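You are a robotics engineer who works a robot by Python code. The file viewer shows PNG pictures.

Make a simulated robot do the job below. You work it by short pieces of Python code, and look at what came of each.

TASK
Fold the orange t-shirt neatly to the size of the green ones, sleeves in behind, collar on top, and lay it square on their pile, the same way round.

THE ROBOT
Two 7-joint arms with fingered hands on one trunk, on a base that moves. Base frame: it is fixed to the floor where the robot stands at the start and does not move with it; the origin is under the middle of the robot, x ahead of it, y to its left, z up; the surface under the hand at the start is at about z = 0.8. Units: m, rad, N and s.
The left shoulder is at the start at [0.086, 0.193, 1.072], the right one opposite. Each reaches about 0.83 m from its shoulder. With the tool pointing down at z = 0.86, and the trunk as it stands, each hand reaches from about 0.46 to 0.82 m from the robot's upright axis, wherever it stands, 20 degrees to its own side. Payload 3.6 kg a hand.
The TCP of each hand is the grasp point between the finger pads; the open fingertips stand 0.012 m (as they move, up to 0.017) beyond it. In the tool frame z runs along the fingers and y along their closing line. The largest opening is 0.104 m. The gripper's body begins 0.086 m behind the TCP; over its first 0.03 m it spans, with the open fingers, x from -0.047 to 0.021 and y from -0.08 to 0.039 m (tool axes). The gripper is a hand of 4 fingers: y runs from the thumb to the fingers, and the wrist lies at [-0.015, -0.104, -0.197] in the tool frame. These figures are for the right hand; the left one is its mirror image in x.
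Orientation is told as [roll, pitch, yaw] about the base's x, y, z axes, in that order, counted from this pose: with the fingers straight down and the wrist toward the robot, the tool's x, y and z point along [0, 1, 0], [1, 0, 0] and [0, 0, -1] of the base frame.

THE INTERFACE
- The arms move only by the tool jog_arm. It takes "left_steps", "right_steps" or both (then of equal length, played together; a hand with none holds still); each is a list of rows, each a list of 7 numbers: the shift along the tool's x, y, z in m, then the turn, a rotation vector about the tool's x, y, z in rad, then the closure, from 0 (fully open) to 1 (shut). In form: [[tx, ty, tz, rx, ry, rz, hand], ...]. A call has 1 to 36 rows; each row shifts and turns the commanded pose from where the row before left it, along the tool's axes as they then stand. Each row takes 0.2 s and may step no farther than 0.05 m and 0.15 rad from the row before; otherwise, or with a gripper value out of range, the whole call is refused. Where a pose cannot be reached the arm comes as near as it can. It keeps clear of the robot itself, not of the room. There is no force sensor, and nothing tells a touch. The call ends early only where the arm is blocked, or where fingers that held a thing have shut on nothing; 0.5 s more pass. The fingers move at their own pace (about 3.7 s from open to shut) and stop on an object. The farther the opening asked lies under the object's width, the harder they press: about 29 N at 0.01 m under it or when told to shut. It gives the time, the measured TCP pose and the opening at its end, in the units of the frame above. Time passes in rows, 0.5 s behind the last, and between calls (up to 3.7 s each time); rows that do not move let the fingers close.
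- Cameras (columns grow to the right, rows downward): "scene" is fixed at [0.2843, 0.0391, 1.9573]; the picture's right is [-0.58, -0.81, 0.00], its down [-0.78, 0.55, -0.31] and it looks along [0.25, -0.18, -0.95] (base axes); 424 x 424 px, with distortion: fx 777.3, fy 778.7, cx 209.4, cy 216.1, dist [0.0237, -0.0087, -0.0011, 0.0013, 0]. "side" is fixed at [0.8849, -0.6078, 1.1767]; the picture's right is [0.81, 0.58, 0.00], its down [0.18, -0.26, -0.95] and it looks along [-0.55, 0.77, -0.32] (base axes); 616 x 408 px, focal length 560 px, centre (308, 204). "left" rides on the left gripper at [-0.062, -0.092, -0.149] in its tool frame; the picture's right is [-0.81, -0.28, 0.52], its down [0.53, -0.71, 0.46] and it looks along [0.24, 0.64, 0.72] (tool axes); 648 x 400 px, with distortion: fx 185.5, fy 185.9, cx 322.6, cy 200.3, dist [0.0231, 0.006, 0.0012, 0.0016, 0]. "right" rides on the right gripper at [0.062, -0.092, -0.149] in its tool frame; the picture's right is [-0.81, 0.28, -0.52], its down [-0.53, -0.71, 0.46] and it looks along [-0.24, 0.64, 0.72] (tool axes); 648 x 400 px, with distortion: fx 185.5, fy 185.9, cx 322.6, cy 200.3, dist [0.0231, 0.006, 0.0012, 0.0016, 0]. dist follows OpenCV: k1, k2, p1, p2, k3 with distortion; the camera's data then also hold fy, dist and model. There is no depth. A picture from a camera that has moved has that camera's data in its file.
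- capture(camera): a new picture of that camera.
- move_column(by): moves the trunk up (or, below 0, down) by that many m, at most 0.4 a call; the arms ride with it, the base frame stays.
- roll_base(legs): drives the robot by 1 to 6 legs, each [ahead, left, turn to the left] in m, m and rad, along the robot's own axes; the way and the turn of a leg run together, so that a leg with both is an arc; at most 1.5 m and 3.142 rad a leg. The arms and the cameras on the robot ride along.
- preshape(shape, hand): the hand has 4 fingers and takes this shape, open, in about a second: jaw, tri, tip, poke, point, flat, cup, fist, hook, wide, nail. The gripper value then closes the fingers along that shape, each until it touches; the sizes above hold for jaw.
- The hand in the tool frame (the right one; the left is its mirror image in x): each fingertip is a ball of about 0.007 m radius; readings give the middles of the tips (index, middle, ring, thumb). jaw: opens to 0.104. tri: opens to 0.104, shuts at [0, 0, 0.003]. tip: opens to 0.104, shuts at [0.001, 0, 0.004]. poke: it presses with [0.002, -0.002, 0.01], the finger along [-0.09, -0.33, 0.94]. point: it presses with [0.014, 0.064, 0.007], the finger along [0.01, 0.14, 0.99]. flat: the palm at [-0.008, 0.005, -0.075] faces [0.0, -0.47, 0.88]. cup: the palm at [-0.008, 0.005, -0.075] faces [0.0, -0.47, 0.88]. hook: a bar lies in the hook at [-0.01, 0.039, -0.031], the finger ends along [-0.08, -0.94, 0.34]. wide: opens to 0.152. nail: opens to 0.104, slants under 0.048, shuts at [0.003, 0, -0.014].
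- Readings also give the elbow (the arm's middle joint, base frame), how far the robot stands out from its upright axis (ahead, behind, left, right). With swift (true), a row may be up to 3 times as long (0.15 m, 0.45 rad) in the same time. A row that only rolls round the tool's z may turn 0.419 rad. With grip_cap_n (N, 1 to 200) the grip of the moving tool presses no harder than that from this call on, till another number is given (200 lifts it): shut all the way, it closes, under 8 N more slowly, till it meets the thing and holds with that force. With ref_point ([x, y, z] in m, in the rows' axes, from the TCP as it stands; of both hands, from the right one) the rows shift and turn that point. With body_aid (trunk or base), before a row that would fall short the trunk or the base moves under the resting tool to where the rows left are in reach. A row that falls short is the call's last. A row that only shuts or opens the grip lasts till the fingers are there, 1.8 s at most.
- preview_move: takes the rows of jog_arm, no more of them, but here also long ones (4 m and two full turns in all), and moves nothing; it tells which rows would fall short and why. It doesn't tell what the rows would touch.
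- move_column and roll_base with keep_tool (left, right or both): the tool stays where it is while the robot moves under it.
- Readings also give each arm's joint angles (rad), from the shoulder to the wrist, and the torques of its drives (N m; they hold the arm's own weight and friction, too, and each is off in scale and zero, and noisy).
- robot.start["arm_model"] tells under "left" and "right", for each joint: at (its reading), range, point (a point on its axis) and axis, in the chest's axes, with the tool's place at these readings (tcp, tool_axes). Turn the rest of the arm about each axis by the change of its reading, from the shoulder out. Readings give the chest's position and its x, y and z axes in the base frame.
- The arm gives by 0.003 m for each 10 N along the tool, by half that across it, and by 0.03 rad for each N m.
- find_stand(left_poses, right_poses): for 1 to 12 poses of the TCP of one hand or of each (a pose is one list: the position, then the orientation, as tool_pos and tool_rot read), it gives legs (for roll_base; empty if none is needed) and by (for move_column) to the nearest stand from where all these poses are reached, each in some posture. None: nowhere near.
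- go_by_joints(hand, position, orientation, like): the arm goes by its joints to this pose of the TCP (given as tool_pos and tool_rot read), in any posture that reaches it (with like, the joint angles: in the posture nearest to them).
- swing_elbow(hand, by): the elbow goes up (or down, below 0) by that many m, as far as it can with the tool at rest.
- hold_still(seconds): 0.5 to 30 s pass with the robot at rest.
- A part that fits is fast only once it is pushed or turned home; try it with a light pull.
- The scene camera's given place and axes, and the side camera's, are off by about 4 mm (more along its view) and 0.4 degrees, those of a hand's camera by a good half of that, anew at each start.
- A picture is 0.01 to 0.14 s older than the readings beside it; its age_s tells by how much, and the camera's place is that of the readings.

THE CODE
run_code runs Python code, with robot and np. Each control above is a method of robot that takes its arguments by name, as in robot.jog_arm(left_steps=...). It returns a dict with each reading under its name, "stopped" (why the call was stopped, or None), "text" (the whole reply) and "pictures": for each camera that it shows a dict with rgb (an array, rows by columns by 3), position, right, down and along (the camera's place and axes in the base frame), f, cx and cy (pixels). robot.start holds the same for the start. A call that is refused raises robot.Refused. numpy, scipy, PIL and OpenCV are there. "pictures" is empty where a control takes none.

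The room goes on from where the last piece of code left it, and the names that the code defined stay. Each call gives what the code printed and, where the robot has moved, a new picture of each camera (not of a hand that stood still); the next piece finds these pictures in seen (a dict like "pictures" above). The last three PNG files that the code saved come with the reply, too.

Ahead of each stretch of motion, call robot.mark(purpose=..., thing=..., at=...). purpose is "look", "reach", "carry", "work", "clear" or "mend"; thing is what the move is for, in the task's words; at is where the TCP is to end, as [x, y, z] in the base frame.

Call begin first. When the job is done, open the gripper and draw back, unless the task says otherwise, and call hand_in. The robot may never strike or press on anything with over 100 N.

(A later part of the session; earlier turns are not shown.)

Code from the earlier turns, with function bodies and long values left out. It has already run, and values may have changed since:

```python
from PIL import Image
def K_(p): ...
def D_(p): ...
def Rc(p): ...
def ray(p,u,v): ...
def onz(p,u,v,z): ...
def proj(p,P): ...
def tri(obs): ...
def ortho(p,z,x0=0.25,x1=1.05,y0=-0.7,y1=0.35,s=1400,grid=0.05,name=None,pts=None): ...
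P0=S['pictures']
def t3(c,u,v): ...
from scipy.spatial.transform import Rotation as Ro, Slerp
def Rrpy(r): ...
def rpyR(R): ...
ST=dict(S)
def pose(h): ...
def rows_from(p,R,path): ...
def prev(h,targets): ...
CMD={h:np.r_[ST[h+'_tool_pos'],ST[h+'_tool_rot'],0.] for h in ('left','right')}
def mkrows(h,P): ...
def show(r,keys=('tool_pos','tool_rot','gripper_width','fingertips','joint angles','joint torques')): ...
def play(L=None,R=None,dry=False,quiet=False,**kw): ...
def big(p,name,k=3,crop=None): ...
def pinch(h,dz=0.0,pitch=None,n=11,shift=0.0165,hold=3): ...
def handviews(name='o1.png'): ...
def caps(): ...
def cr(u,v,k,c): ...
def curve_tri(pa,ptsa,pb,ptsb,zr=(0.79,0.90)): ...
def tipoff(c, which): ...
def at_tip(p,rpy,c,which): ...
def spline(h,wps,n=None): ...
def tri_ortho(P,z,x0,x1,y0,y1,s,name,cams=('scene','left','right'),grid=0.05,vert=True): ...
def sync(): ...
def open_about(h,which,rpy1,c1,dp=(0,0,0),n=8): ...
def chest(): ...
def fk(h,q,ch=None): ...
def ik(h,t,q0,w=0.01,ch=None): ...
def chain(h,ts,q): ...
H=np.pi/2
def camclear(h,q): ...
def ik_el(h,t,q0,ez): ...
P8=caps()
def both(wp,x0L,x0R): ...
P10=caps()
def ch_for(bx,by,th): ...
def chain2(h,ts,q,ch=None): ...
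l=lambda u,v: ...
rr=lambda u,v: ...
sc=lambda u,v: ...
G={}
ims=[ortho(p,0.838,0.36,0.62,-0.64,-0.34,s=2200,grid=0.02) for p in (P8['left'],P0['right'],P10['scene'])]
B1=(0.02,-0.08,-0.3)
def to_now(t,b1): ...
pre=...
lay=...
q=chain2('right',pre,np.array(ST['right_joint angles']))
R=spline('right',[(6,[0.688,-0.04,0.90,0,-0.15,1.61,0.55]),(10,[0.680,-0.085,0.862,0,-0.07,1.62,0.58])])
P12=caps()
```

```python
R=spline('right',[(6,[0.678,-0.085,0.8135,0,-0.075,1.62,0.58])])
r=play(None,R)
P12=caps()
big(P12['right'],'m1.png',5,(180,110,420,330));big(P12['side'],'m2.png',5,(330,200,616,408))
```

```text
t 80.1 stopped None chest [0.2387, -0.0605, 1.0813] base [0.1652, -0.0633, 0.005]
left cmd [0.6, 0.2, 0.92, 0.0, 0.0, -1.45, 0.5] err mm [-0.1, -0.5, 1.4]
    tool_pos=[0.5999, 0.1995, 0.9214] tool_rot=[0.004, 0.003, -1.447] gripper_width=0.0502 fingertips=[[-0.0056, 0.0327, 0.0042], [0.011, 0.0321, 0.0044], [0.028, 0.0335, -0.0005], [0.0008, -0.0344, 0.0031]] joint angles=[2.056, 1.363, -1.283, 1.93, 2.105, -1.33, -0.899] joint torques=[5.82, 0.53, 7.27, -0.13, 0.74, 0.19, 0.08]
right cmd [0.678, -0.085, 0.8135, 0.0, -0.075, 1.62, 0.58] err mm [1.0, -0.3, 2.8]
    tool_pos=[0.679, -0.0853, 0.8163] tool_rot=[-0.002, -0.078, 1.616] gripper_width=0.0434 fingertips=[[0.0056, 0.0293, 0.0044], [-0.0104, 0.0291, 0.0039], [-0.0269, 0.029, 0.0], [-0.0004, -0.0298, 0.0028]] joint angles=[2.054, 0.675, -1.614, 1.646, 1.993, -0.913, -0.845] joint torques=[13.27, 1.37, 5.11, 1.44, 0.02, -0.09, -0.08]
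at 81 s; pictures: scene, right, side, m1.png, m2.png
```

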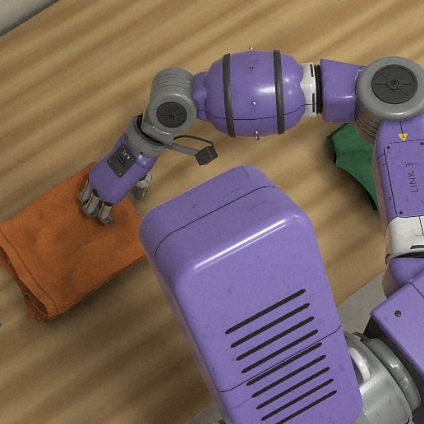

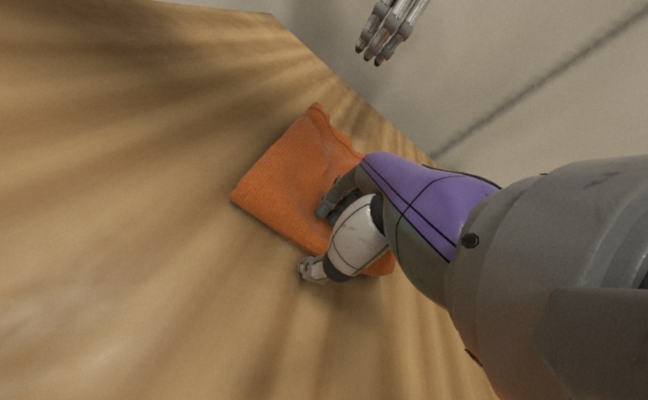

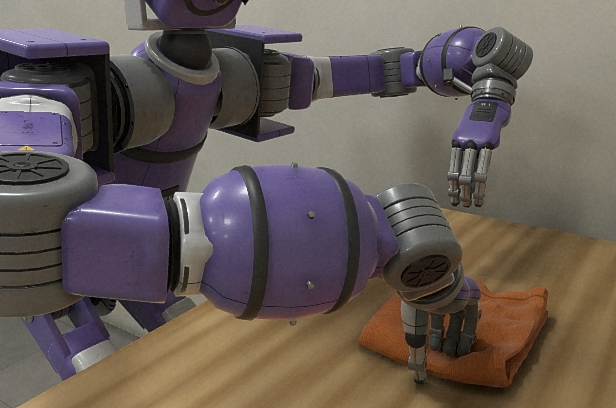

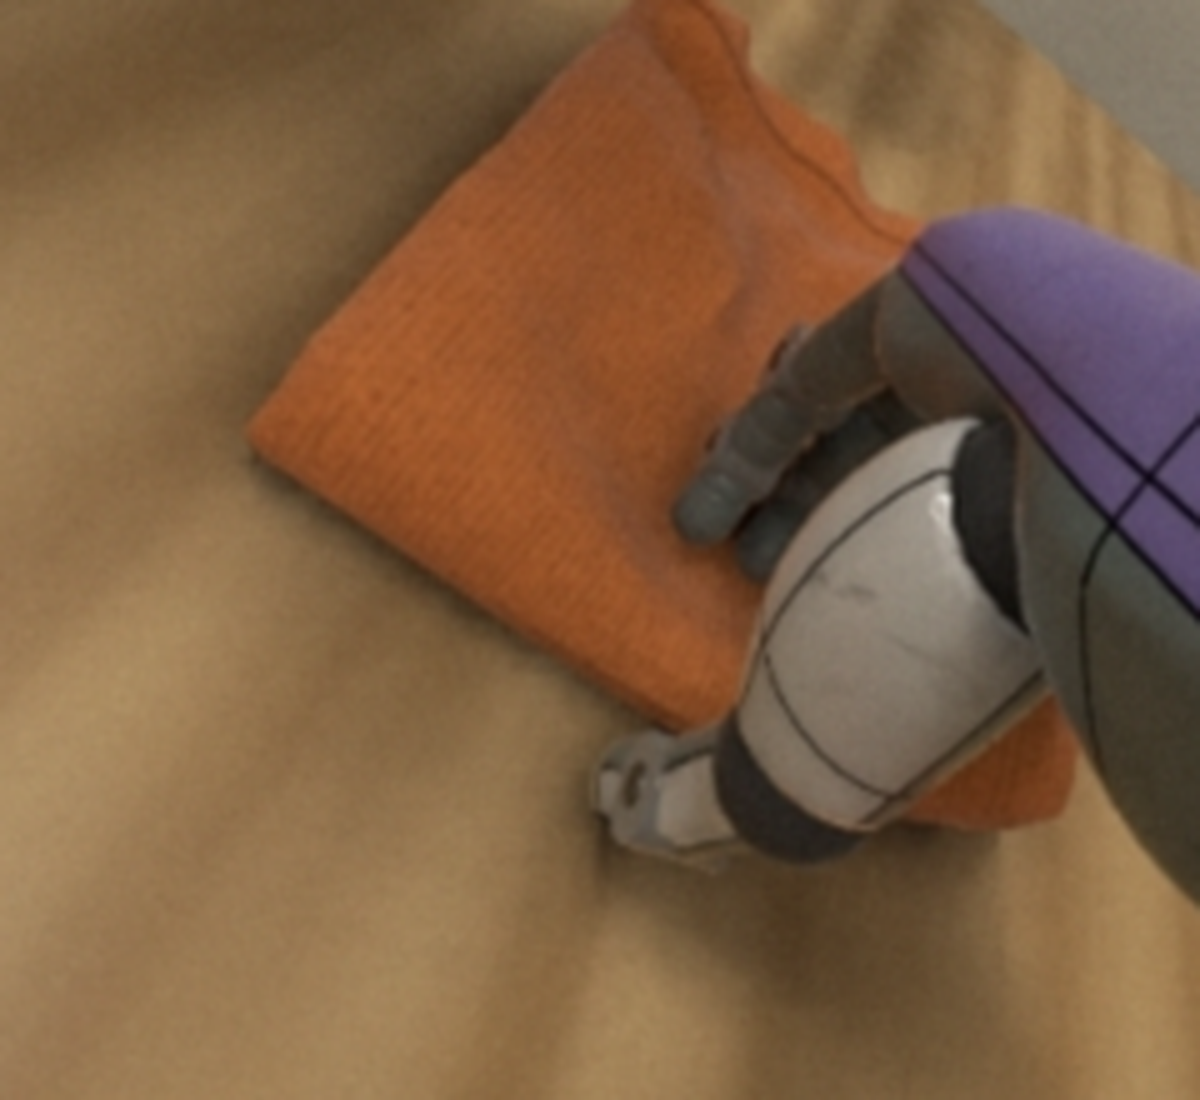

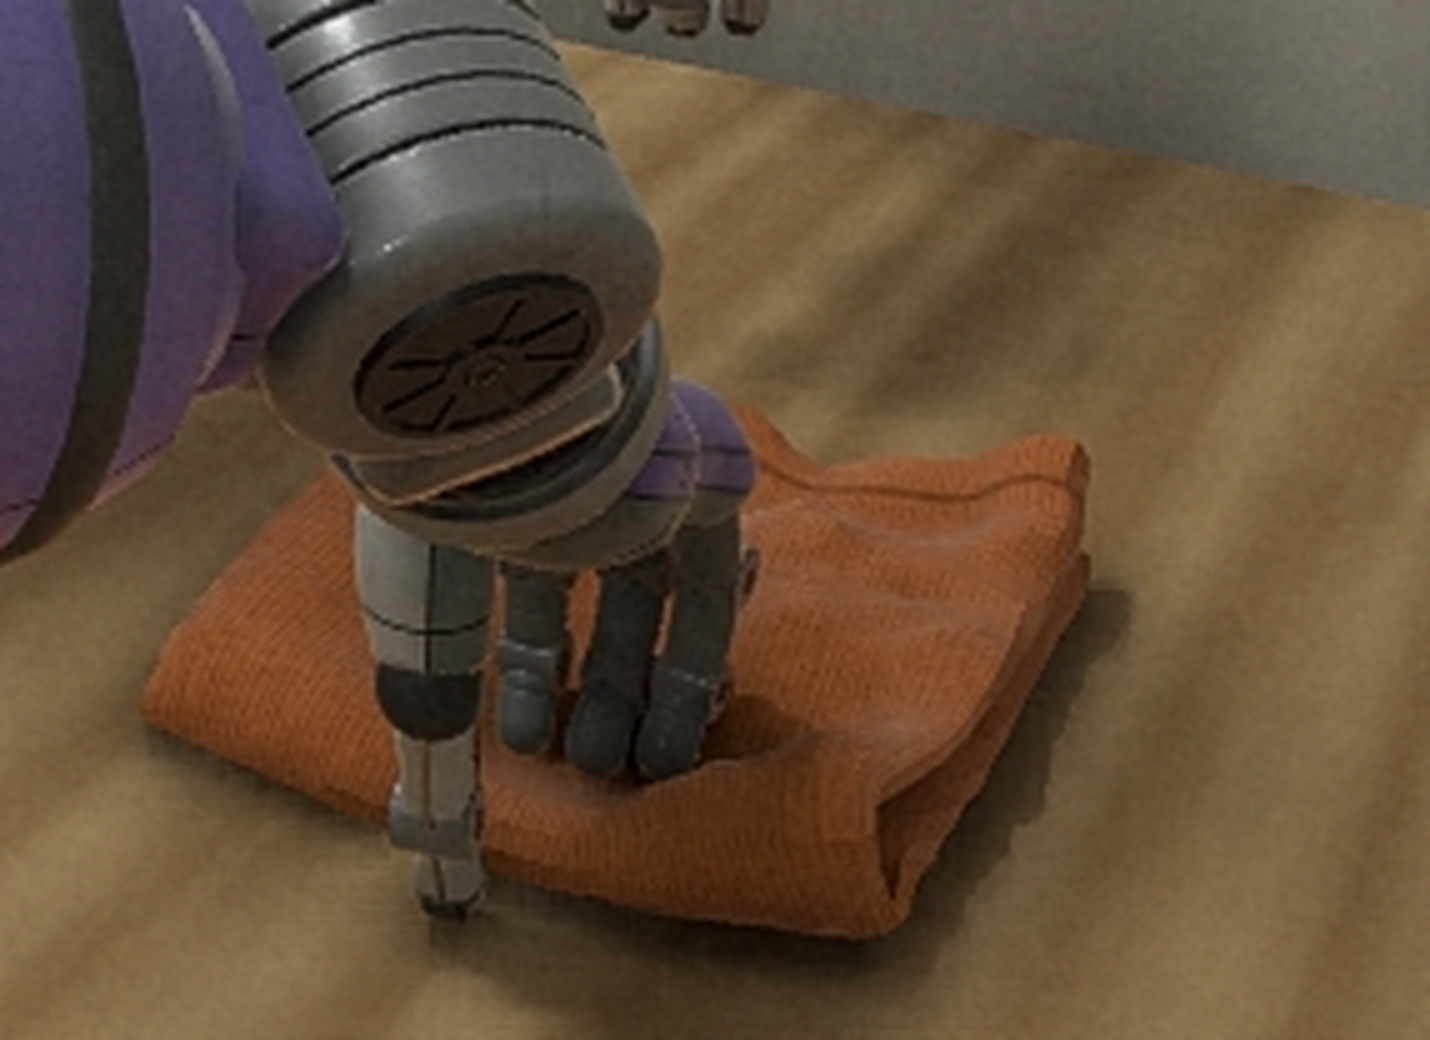

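```python
c=CMD['right']; pf=c[:3]+Rrpy(c[3:6])@tipoff(c[6],'f'); P=[]
for i in range(1,17):
    s=min(1,i/13); cl=0.58+0.42*s; sp=2*(0.0595-0.052*cl)
    P.append(at_tip(pf+np.array([0,0.002*s,0.001*min(1,i/2)+0.001*s]),[0,max(-0.25,-0.0062/sp),1.62],cl,'f'))
r=play(None,np.array(P),grip_cap_n=18)
P12=caps()
big(P12['right'],'m1.png',5,(180,110,420,330));big(P12['side'],'m2.png',5,(330,200,616,408))
```

```text
t 84.1 stopped None chest [0.2388, -0.0605, 1.0813] base [0.1652, -0.0633, 0.005]
left cmd [0.6, 0.2, 0.92, 0.0, 0.0, -1.45, 0.5] err mm [0.0, -0.5, 1.3]
    tool_pos=[0.6, 0.1995, 0.9213] tool_rot=[0.002, 0.003, -1.447] gripper_width=0.0502 fingertips=[[-0.0056, 0.0327, 0.0042], [0.011, 0.0321, 0.0044], [0.028, 0.0335, -0.0005], [0.0008, -0.0344, 0.0031]] joint angles=[2.056, 1.363, -1.283, 1.93, 2.105, -1.33, -0.899] joint torques=[6.35, 0.99, 6.95, 0.15, 0.72, 0.15, 0.1]
right cmd [0.677, -0.0617, 0.8157, 0.0, -0.25, 1.62, 1.0] err mm [0.2, -0.8, 1.1]
    tool_pos=[0.6772, -0.0625, 0.8168] tool_rot=[-0.002, -0.25, 1.621] gripper_width=0.0068 fingertips=[[0.0051, 0.0101, 0.0027], [-0.0107, 0.0096, 0.0032], [-0.0277, 0.0067, 0.0017], [0.0, -0.005, 0.001]] joint angles=[1.936, 0.686, -1.517, 1.63, 2.087, -0.85, -0.974] joint torques=[14.83, 1.19, 5.97, 1.78, 0.27, 0.27, 0.01]
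at 86 s; pictures: scene, right, side, m1.png, m2.png
```

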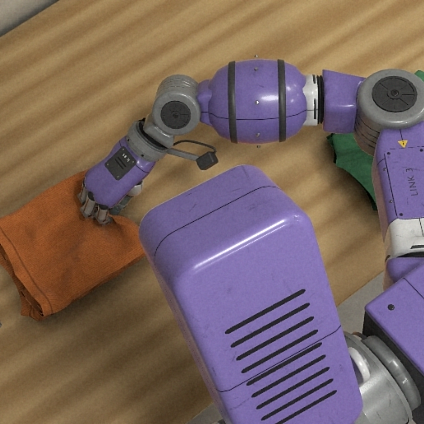

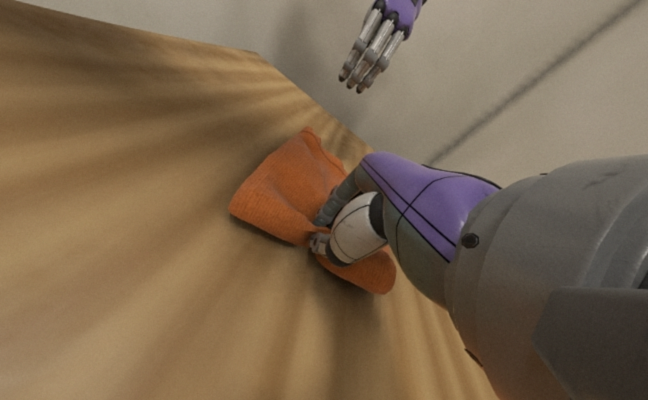

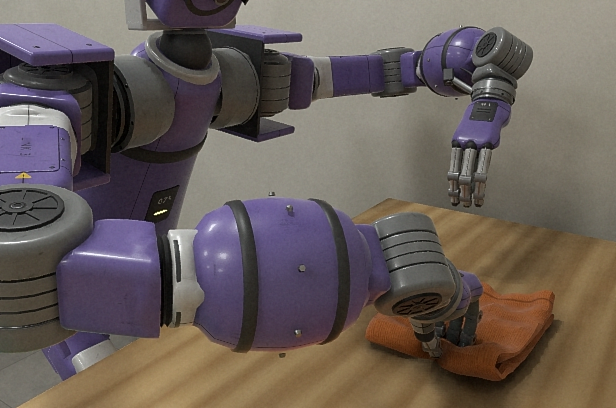

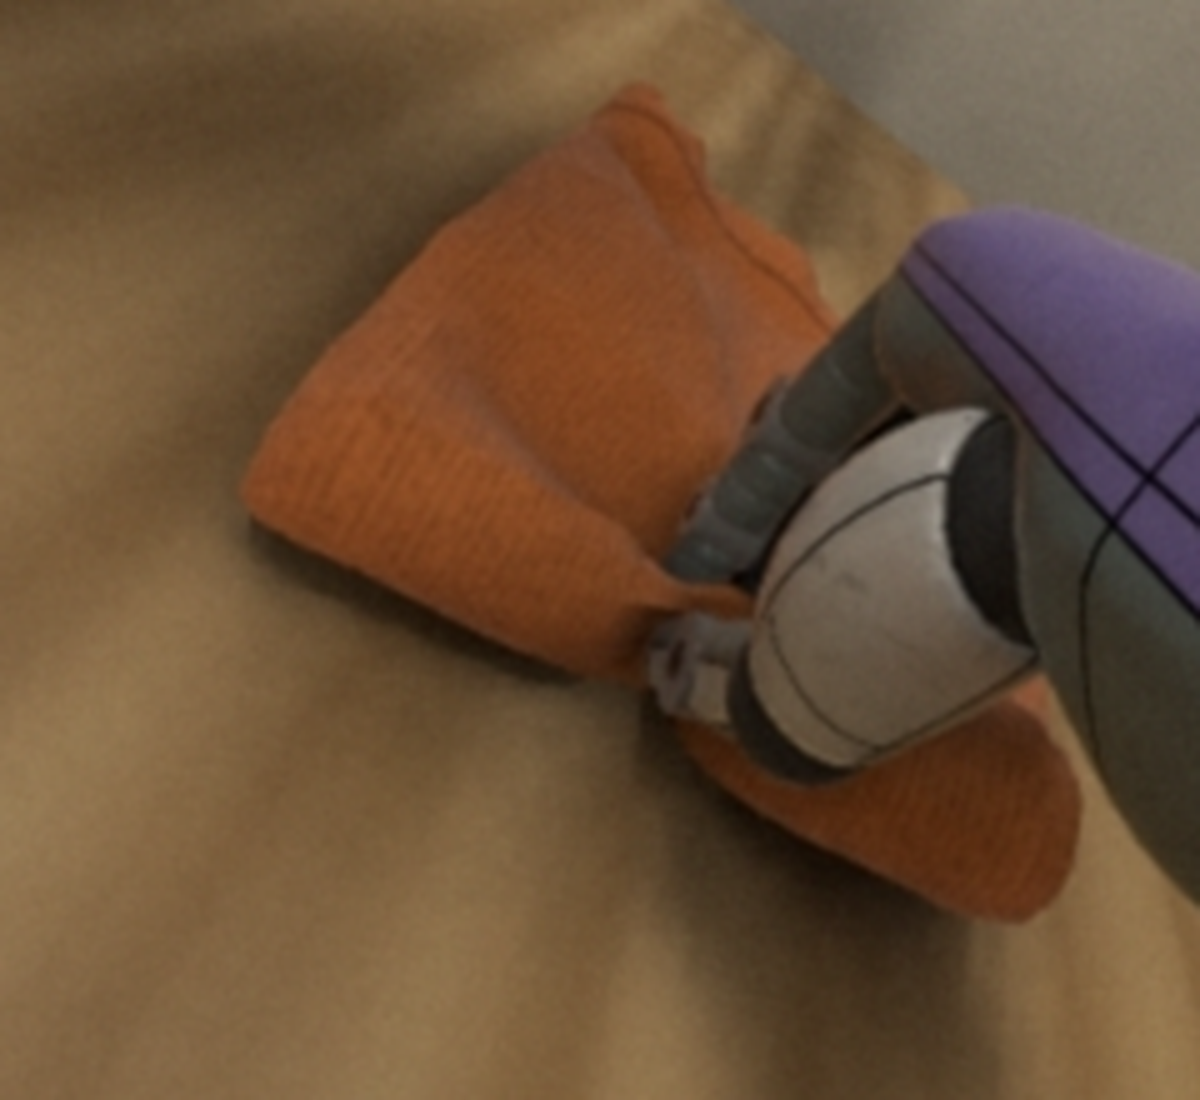

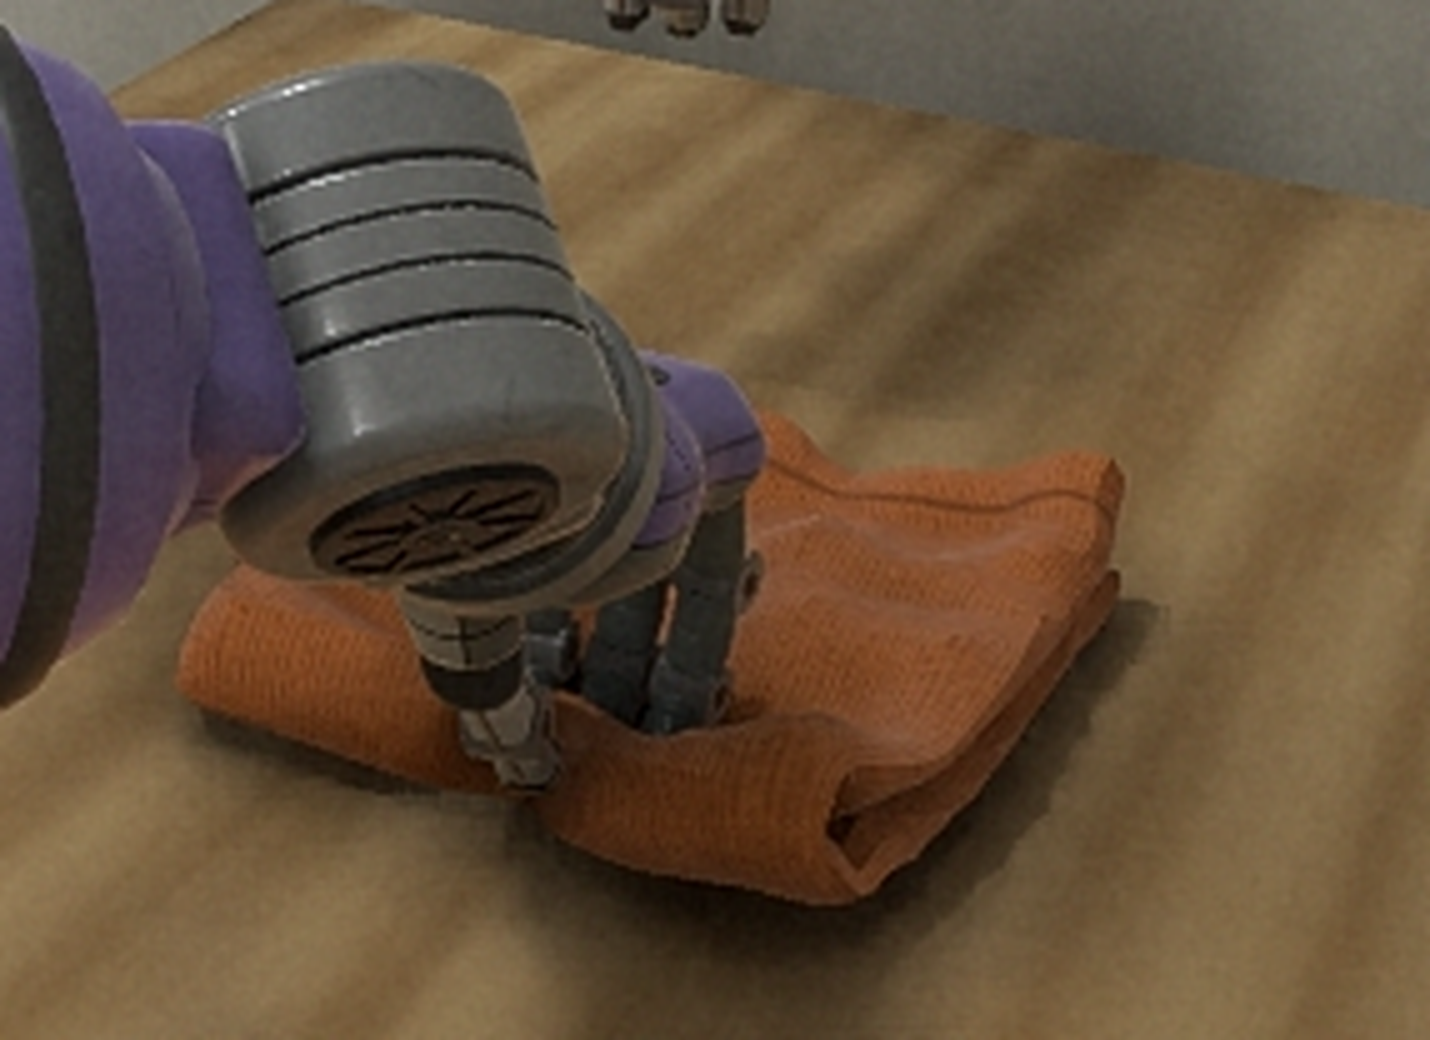

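```python
R=spline('right',[(4,[0.677,-0.058,0.87,0,-0.3,1.62,1]),(11,[0.676,-0.03,0.98,0,-0.2,1.62,1])])
robot.mark(purpose='carry',thing='folded orange t-shirt to the green pile',at=[0.497,-0.575,0.865])
r=play(None,R)
P13=caps()
big(P13['right'],'m1.png',4,(130,110,450,400));big(P13['side'],'m2.png',4,(300,130,616,408));big(P13['left'],'m3.png',5,(200,20,440,260))
```

```text
t 88.8 stopped None chest [0.2379, -0.0604, 1.0874] base [0.1652, -0.0633, 0.005]
left cmd [0.6, 0.2, 0.92, 0.0, 0.0, -1.45, 0.5] err mm [0.2, -0.6, 1.0]
    tool_pos=[0.6002, 0.1994, 0.921] tool_rot=[0.002, 0.003, -1.447] gripper_width=0.0502 fingertips=[[-0.0056, 0.0327, 0.0042], [0.011, 0.0321, 0.0044], [0.028, 0.0335, -0.0005], [0.0008, -0.0344, 0.0031]] joint angles=[2.042, 1.363, -1.293, 1.93, 2.1, -1.316, -0.909] joint torques=[6.64, 1.65, 7.37, 0.81, 0.68, 0.11, 0.12]
right cmd [0.676, -0.03, 0.98, 0.0, -0.2, 1.62, 1.0] err mm [0.7, -0.8, 0.4]
    tool_pos=[0.6767, -0.0308, 0.9804] tool_rot=[-0.002, -0.202, 1.621] gripper_width=0.0043 fingertips=[[0.006, 0.0093, 0.0038], [-0.0121, 0.008, 0.0029], [-0.0276, 0.0041, 0.002], [0.0008, -0.005, 0.0005]] joint angles=[2.257, 0.588, -1.461, 1.613, 2.157, -1.03, -0.688] joint torques=[16.95, 1.38, 7.2, 0.13, 0.49, 0.6, -0.02]
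at 90 s; pictures: scene, right, side, m1.png, m2.png, m3.png
```

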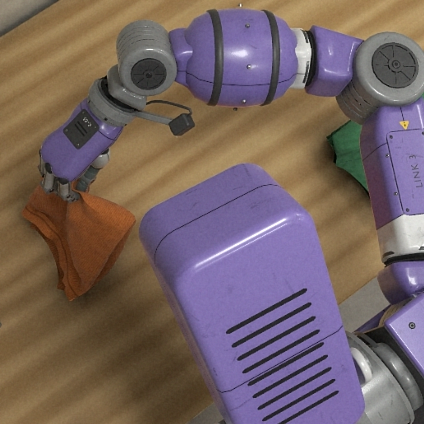

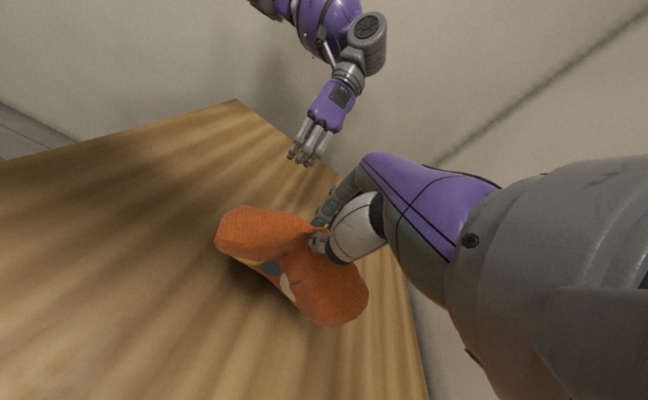

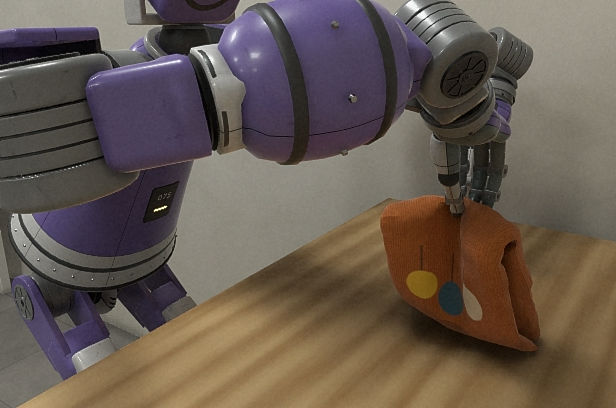

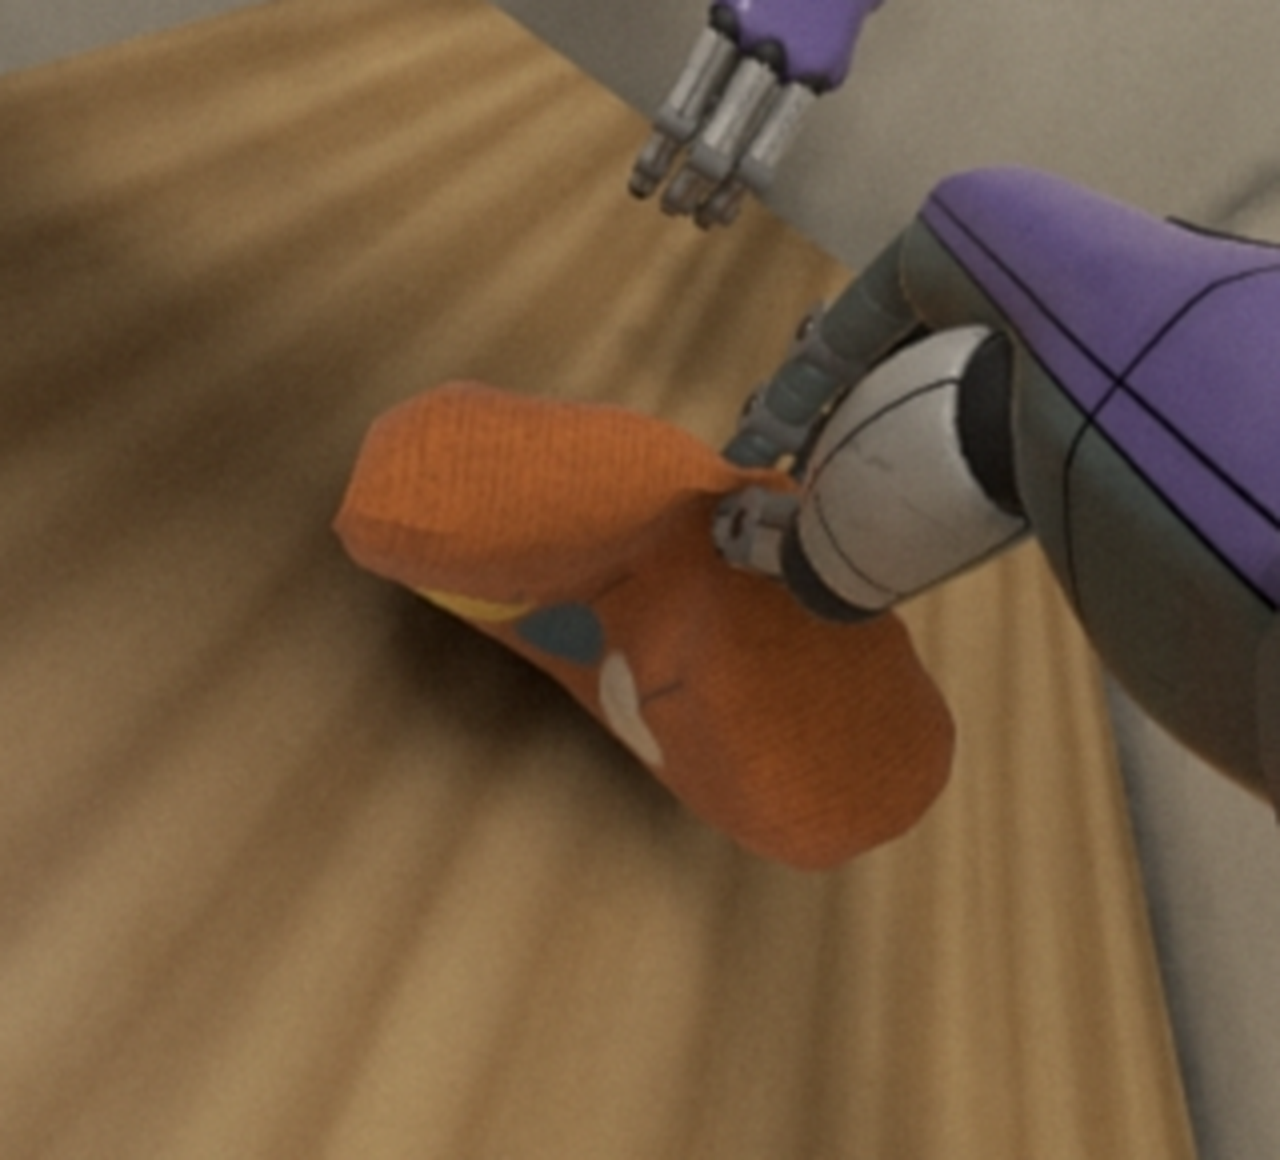

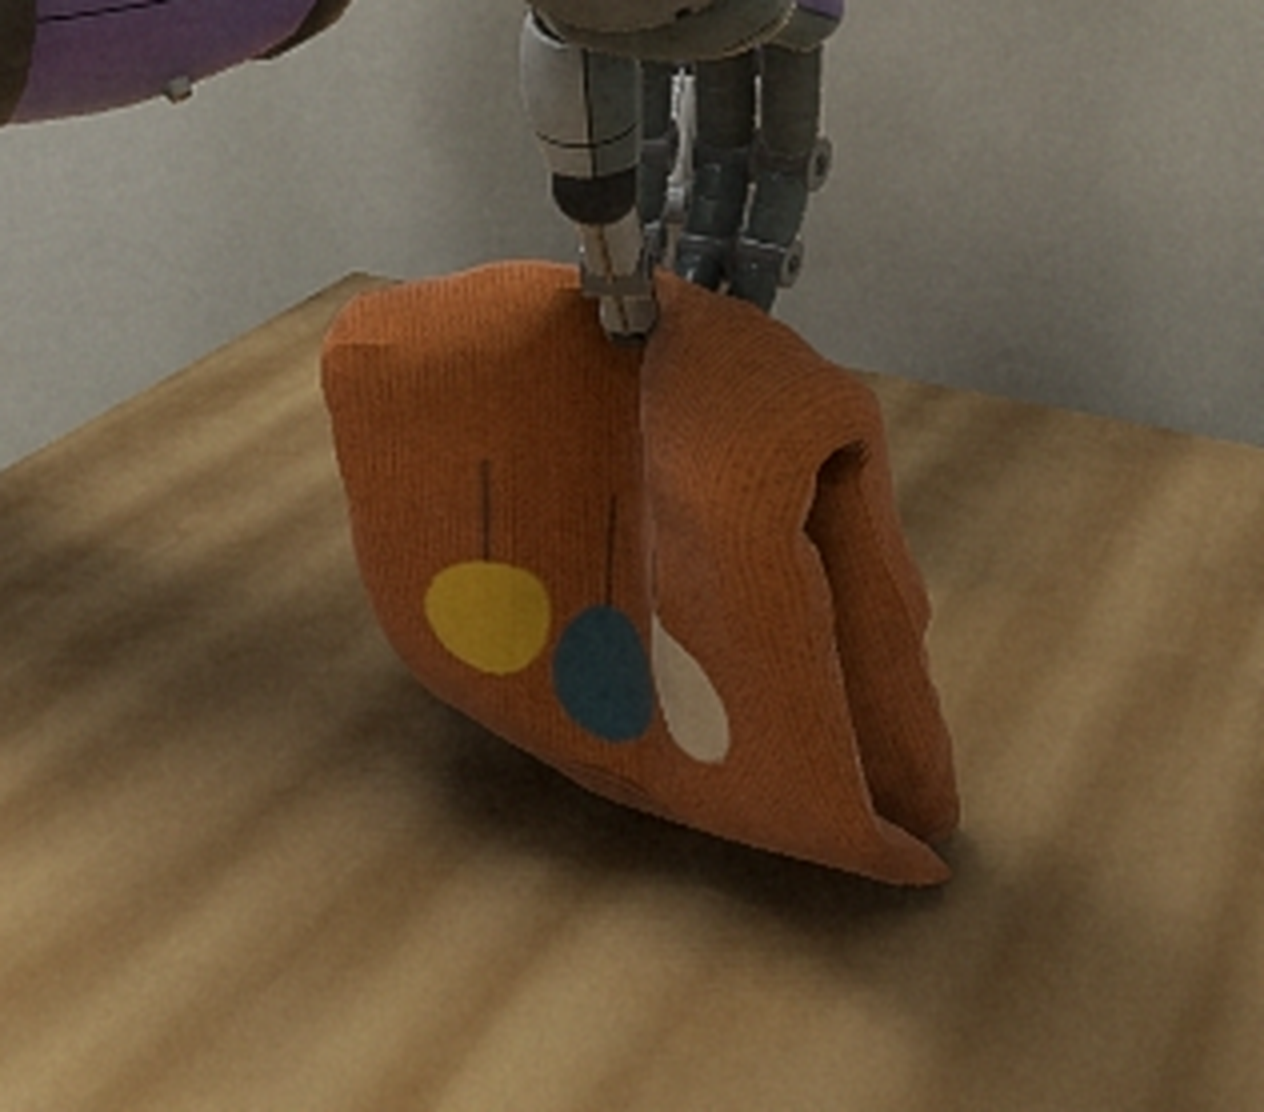

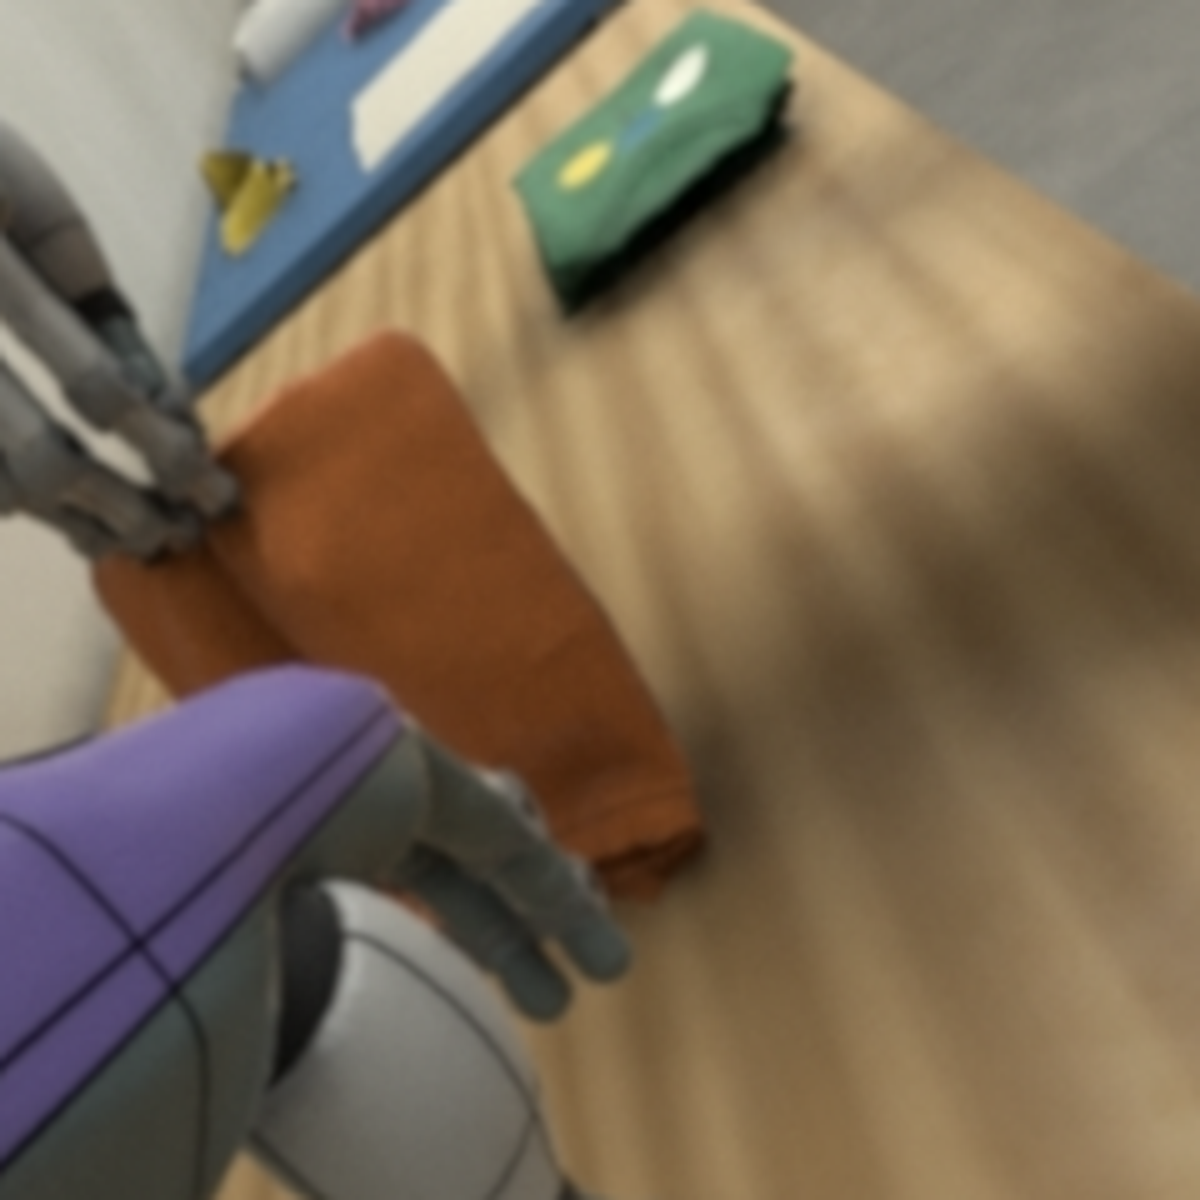

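```python
R=spline('right',[(5,[0.677,-0.04,1.05,0,-0.12,1.45,1]),(10,[0.68,-0.075,1.082,0,-0.04,0.88,1]),(15,[0.683,-0.12,1.087,0,0.04,0.25,1]),(21,[0.685,-0.155,1.087,0,0.12,-0.35,1])])
play(None,R,dry=True)
r=play(None,R)
big(r['pictures']['side'],'m2.png',3,(200,0,616,408))
```

```text
right_steps 21 max step 0.0187 0.135
every row is in reach
right fingertips at the last pose, as now bent (base frame): [[0.695, -0.153, 1.082], [0.689, -0.169, 1.083], [0.679, -0.183, 1.086], [0.681, -0.153, 1.087]]
t 94.7 stopped None chest [0.238, -0.0605, 1.0869] base [0.1652, -0.0633, 0.005]
left cmd [0.6, 0.2, 0.92, 0.0, 0.0, -1.45, 0.5] err mm [0.2, -0.5, 1.3]
    tool_pos=[0.6002, 0.1995, 0.9213] tool_rot=[0.002, 0.003, -1.447] gripper_width=0.0502 fingertips=[[-0.0056, 0.0327, 0.0042], [0.011, 0.0321, 0.0044], [0.028, 0.0335, -0.0005], [0.0008, -0.0344, 0.0031]] joint angles=[2.044, 1.363, -1.293, 1.93, 2.1, -1.318, -0.908] joint torques=[6.26, 1.36, 7.24, -0.01, 0.76, 0.12, 0.08]
right cmd [0.685, -0.155, 1.087, 0.0, 0.12, -0.35, 1.0] err mm [0.8, -0.8, 0.0]
    tool_pos=[0.6858, -0.1558, 1.087] tool_rot=[0.002, 0.115, -0.353] gripper_width=0.0043 fingertips=[[0.0062, 0.0079, 0.0027], [-0.0121, 0.008, 0.0029], [-0.0276, 0.0041, 0.002], [-0.0009, -0.005, 0.0011]] joint angles=[2.721, 0.576, -1.569, 1.761, 1.555, -1.756, 1.489] joint torques=[14.76, 0.06, 5.72, -2.78, -0.59, -0.03, 0.03]
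Traceback (most recent call last):
  File "code52", line 5, in <module>
    big(r['pictures']['side'],'m2.png',3,(200,0,616,408))
        ~~~~~~~~~~~~~^^^^^^^^
KeyError: 'side'
at 95 s; pictures: scene, right, side
```

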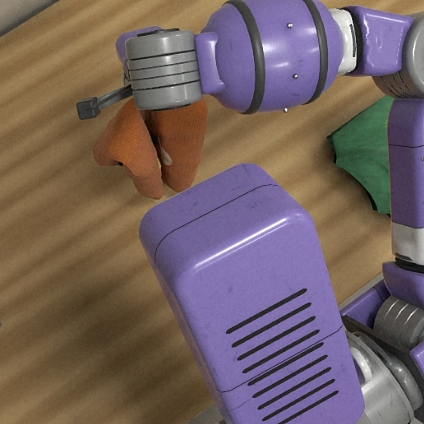

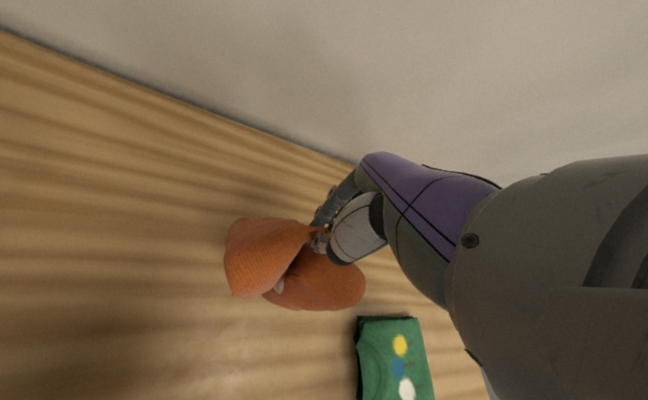

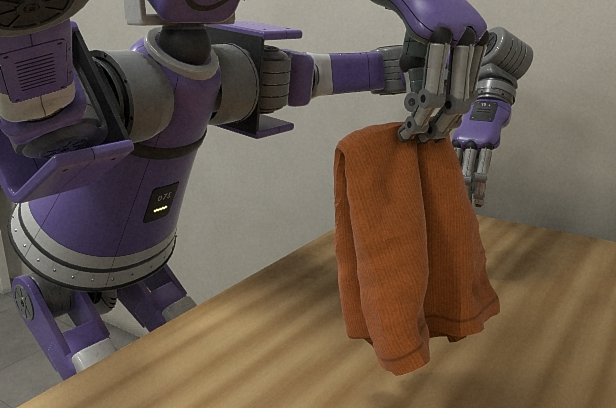

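```python
P14=dict(seen)
big(P14['side'],'m1.png',4,(300,80,540,400));big(P14['right'],'m2.png',6,(200,180,400,330));big(P14['scene'],'m3.png',8,(70,70,230,220))
print(CMD, ST['robot x, y, heading'])
```

```text
{'left': array([ 0.6 ,  0.2 ,  0.92,  0.  ,  0.  , -1.45,  0.5 ]), 'right': array([ 0.685, -0.155,  1.087,  0.   ,  0.12 , -0.35 ,  1.   ])} [0.1652, -0.0633, 0.005]
at 95 s; pictures: m1.png, m2.png, m3.png
```

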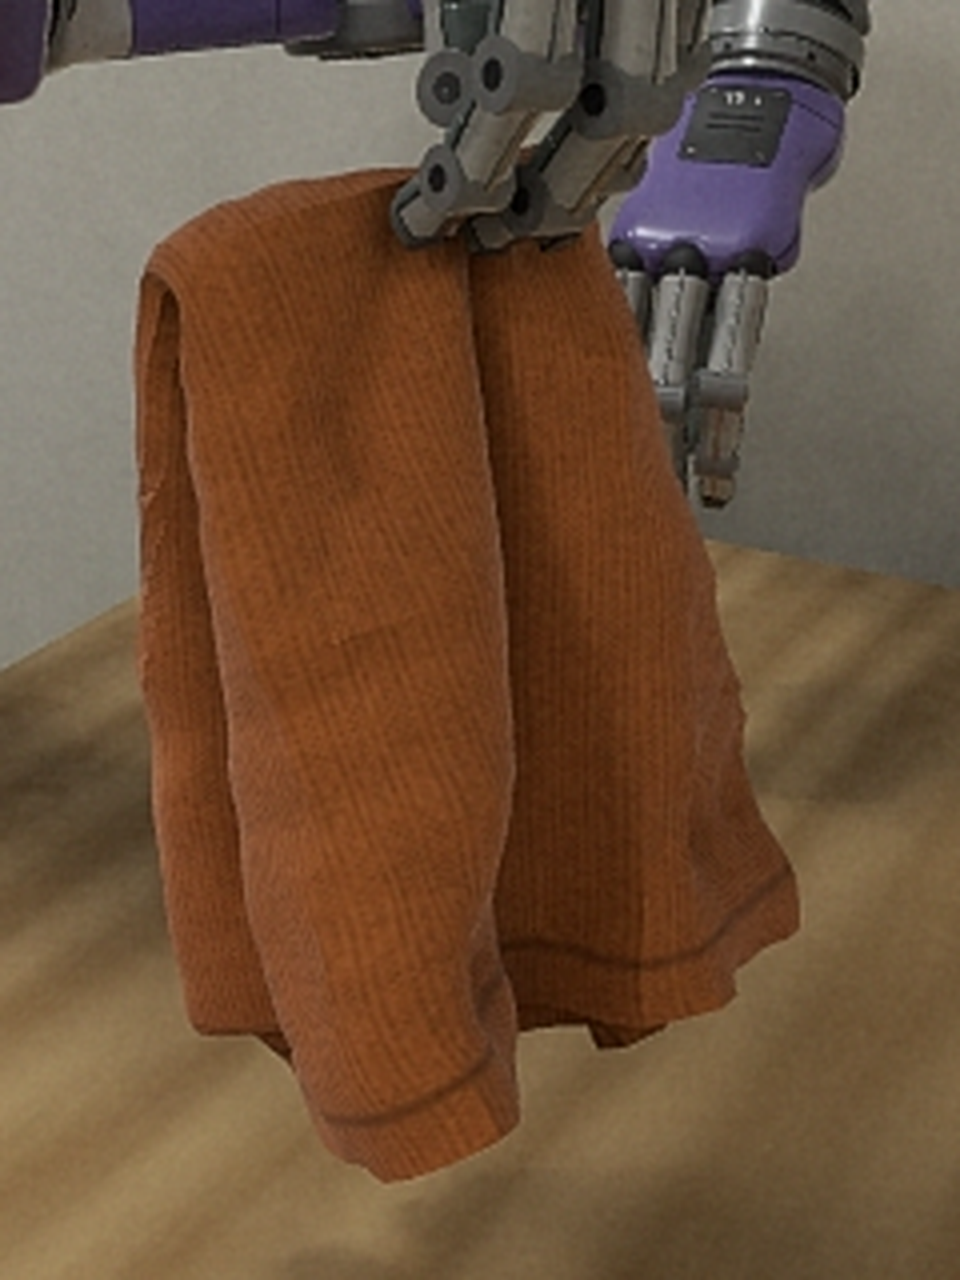

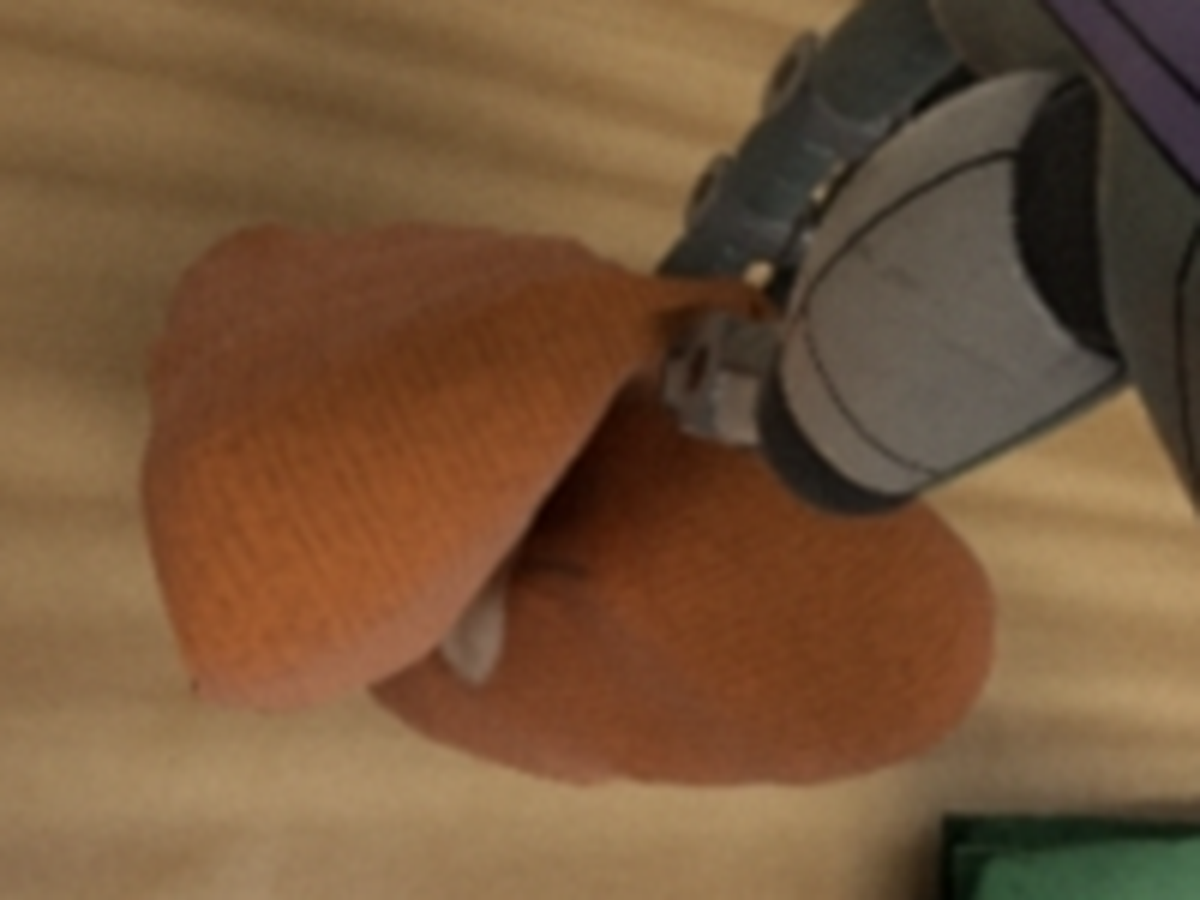

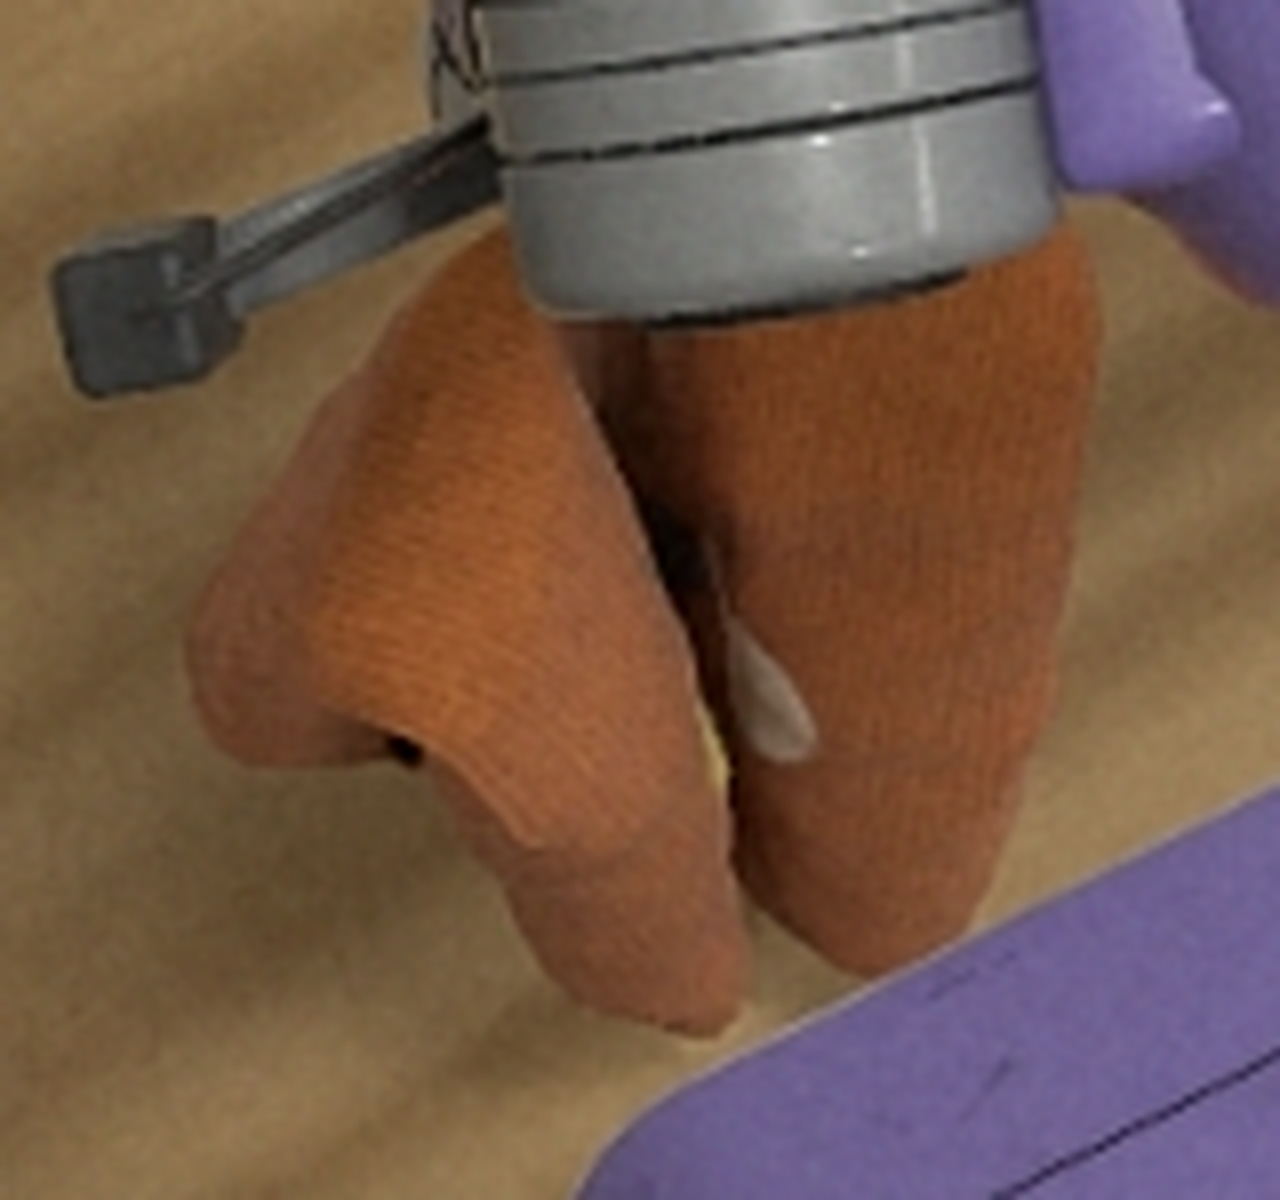

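```python
robot.mark(purpose='carry',thing='folded orange t-shirt to the green pile',at=[0.497,-0.575,0.865])
r=robot.roll_base(legs=[[-0.1415,-0.038,-0.305]]); ST.update(r); sync(); show(r)
R=spline('right',[(10,[0.484,-0.335,1.075,0,0.25,-1.515,1])])
play(None,R,dry=True)
if r['stopped'] is None: r=play(None,R)
```

```text
t 97.3 stopped None chest [0.0887, -0.0973, 1.087] base [0.0248, -0.077, -0.302]
left cmd [0.5118, 0.0433, 0.9214, 0.004, 0.003, -1.749, 0.5] err mm [0.0, 0.0, 0.0]
    tool_pos=[0.5118, 0.0433, 0.9214] tool_rot=[0.004, 0.003, -1.749] gripper_width=0.0505 fingertips=[[-0.0056, 0.0327, 0.0042], [0.011, 0.0321, 0.0044], [0.028, 0.0335, -0.0005], [0.0008, -0.0344, 0.0031]] joint angles=[2.042, 1.363, -1.293, 1.93, 2.1, -1.316, -0.908] joint torques=[5.5, 1.65, 7.06, 0.17, 0.75, 0.17, 0.07]
right cmd [0.4879, -0.3213, 1.0872, -0.002, 0.117, -0.651, 1.0] err mm [0.0, 0.0, 0.0]
    tool_pos=[0.4879, -0.3213, 1.0872] tool_rot=[-0.002, 0.117, -0.651] gripper_width=0.0043 fingertips=[[0.0062, 0.0079, 0.0027], [-0.0121, 0.008, 0.0029], [-0.0276, 0.0041, 0.002], [-0.0009, -0.005, 0.0011]] joint angles=[2.721, 0.574, -1.567, 1.759, 1.557, -1.758, 1.484] joint torques=[14.45, -0.39, 5.94, -2.75, -0.49, 0.0, 0.04]
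right_steps 10 max step 0.0028 0.129
every row is in reach
right fingertips at the last pose, as now bent (base frame): [[0.491, -0.342, 1.07], [0.474, -0.343, 1.07], [0.457, -0.34, 1.073], [0.483, -0.33, 1.075]]
t 100.1 stopped None chest [0.0888, -0.0973, 1.0864] base [0.0244, -0.077, -0.302]
left cmd [0.5118, 0.0433, 0.9214, 0.004, 0.003, -1.749, 0.5] err mm [0.0, -0.1, -0.3]
    tool_pos=[0.5118, 0.0432, 0.9211] tool_rot=[0.002, 0.003, -1.749] gripper_width=0.0505 fingertips=[[-0.0056, 0.0327, 0.0042], [0.011, 0.0321, 0.0044], [0.028, 0.0335, -0.0005], [0.0008, -0.0344, 0.0031]] joint angles=[2.044, 1.363, -1.292, 1.93, 2.101, -1.318, -0.906] joint torques=[6.19, 0.72, 7.61, 0.59, 0.75, 0.16, 0.05]
right cmd [0.484, -0.335, 1.075, 0.0, 0.25, -1.515, 1.0] err mm [-0.3, 0.1, -0.4]
    tool_pos=[0.4837, -0.3349, 1.0746] tool_rot=[-0.004, 0.246, -1.518] gripper_width=0.0043 fingertips=[[0.0062, 0.0079, 0.0027], [-0.0121, 0.008, 0.0029], [-0.0276, 0.0041, 0.002], [-0.0019, -0.0046, 0.0007]] joint angles=[2.712, 0.459, -1.646, 1.541, 1.744, -2.016, 2.227] joint torques=[16.08, 0.02, 5.56, -3.1, -0.37, -0.47, -0.08]
at 100 s; pictures: scene, right, left, side
```

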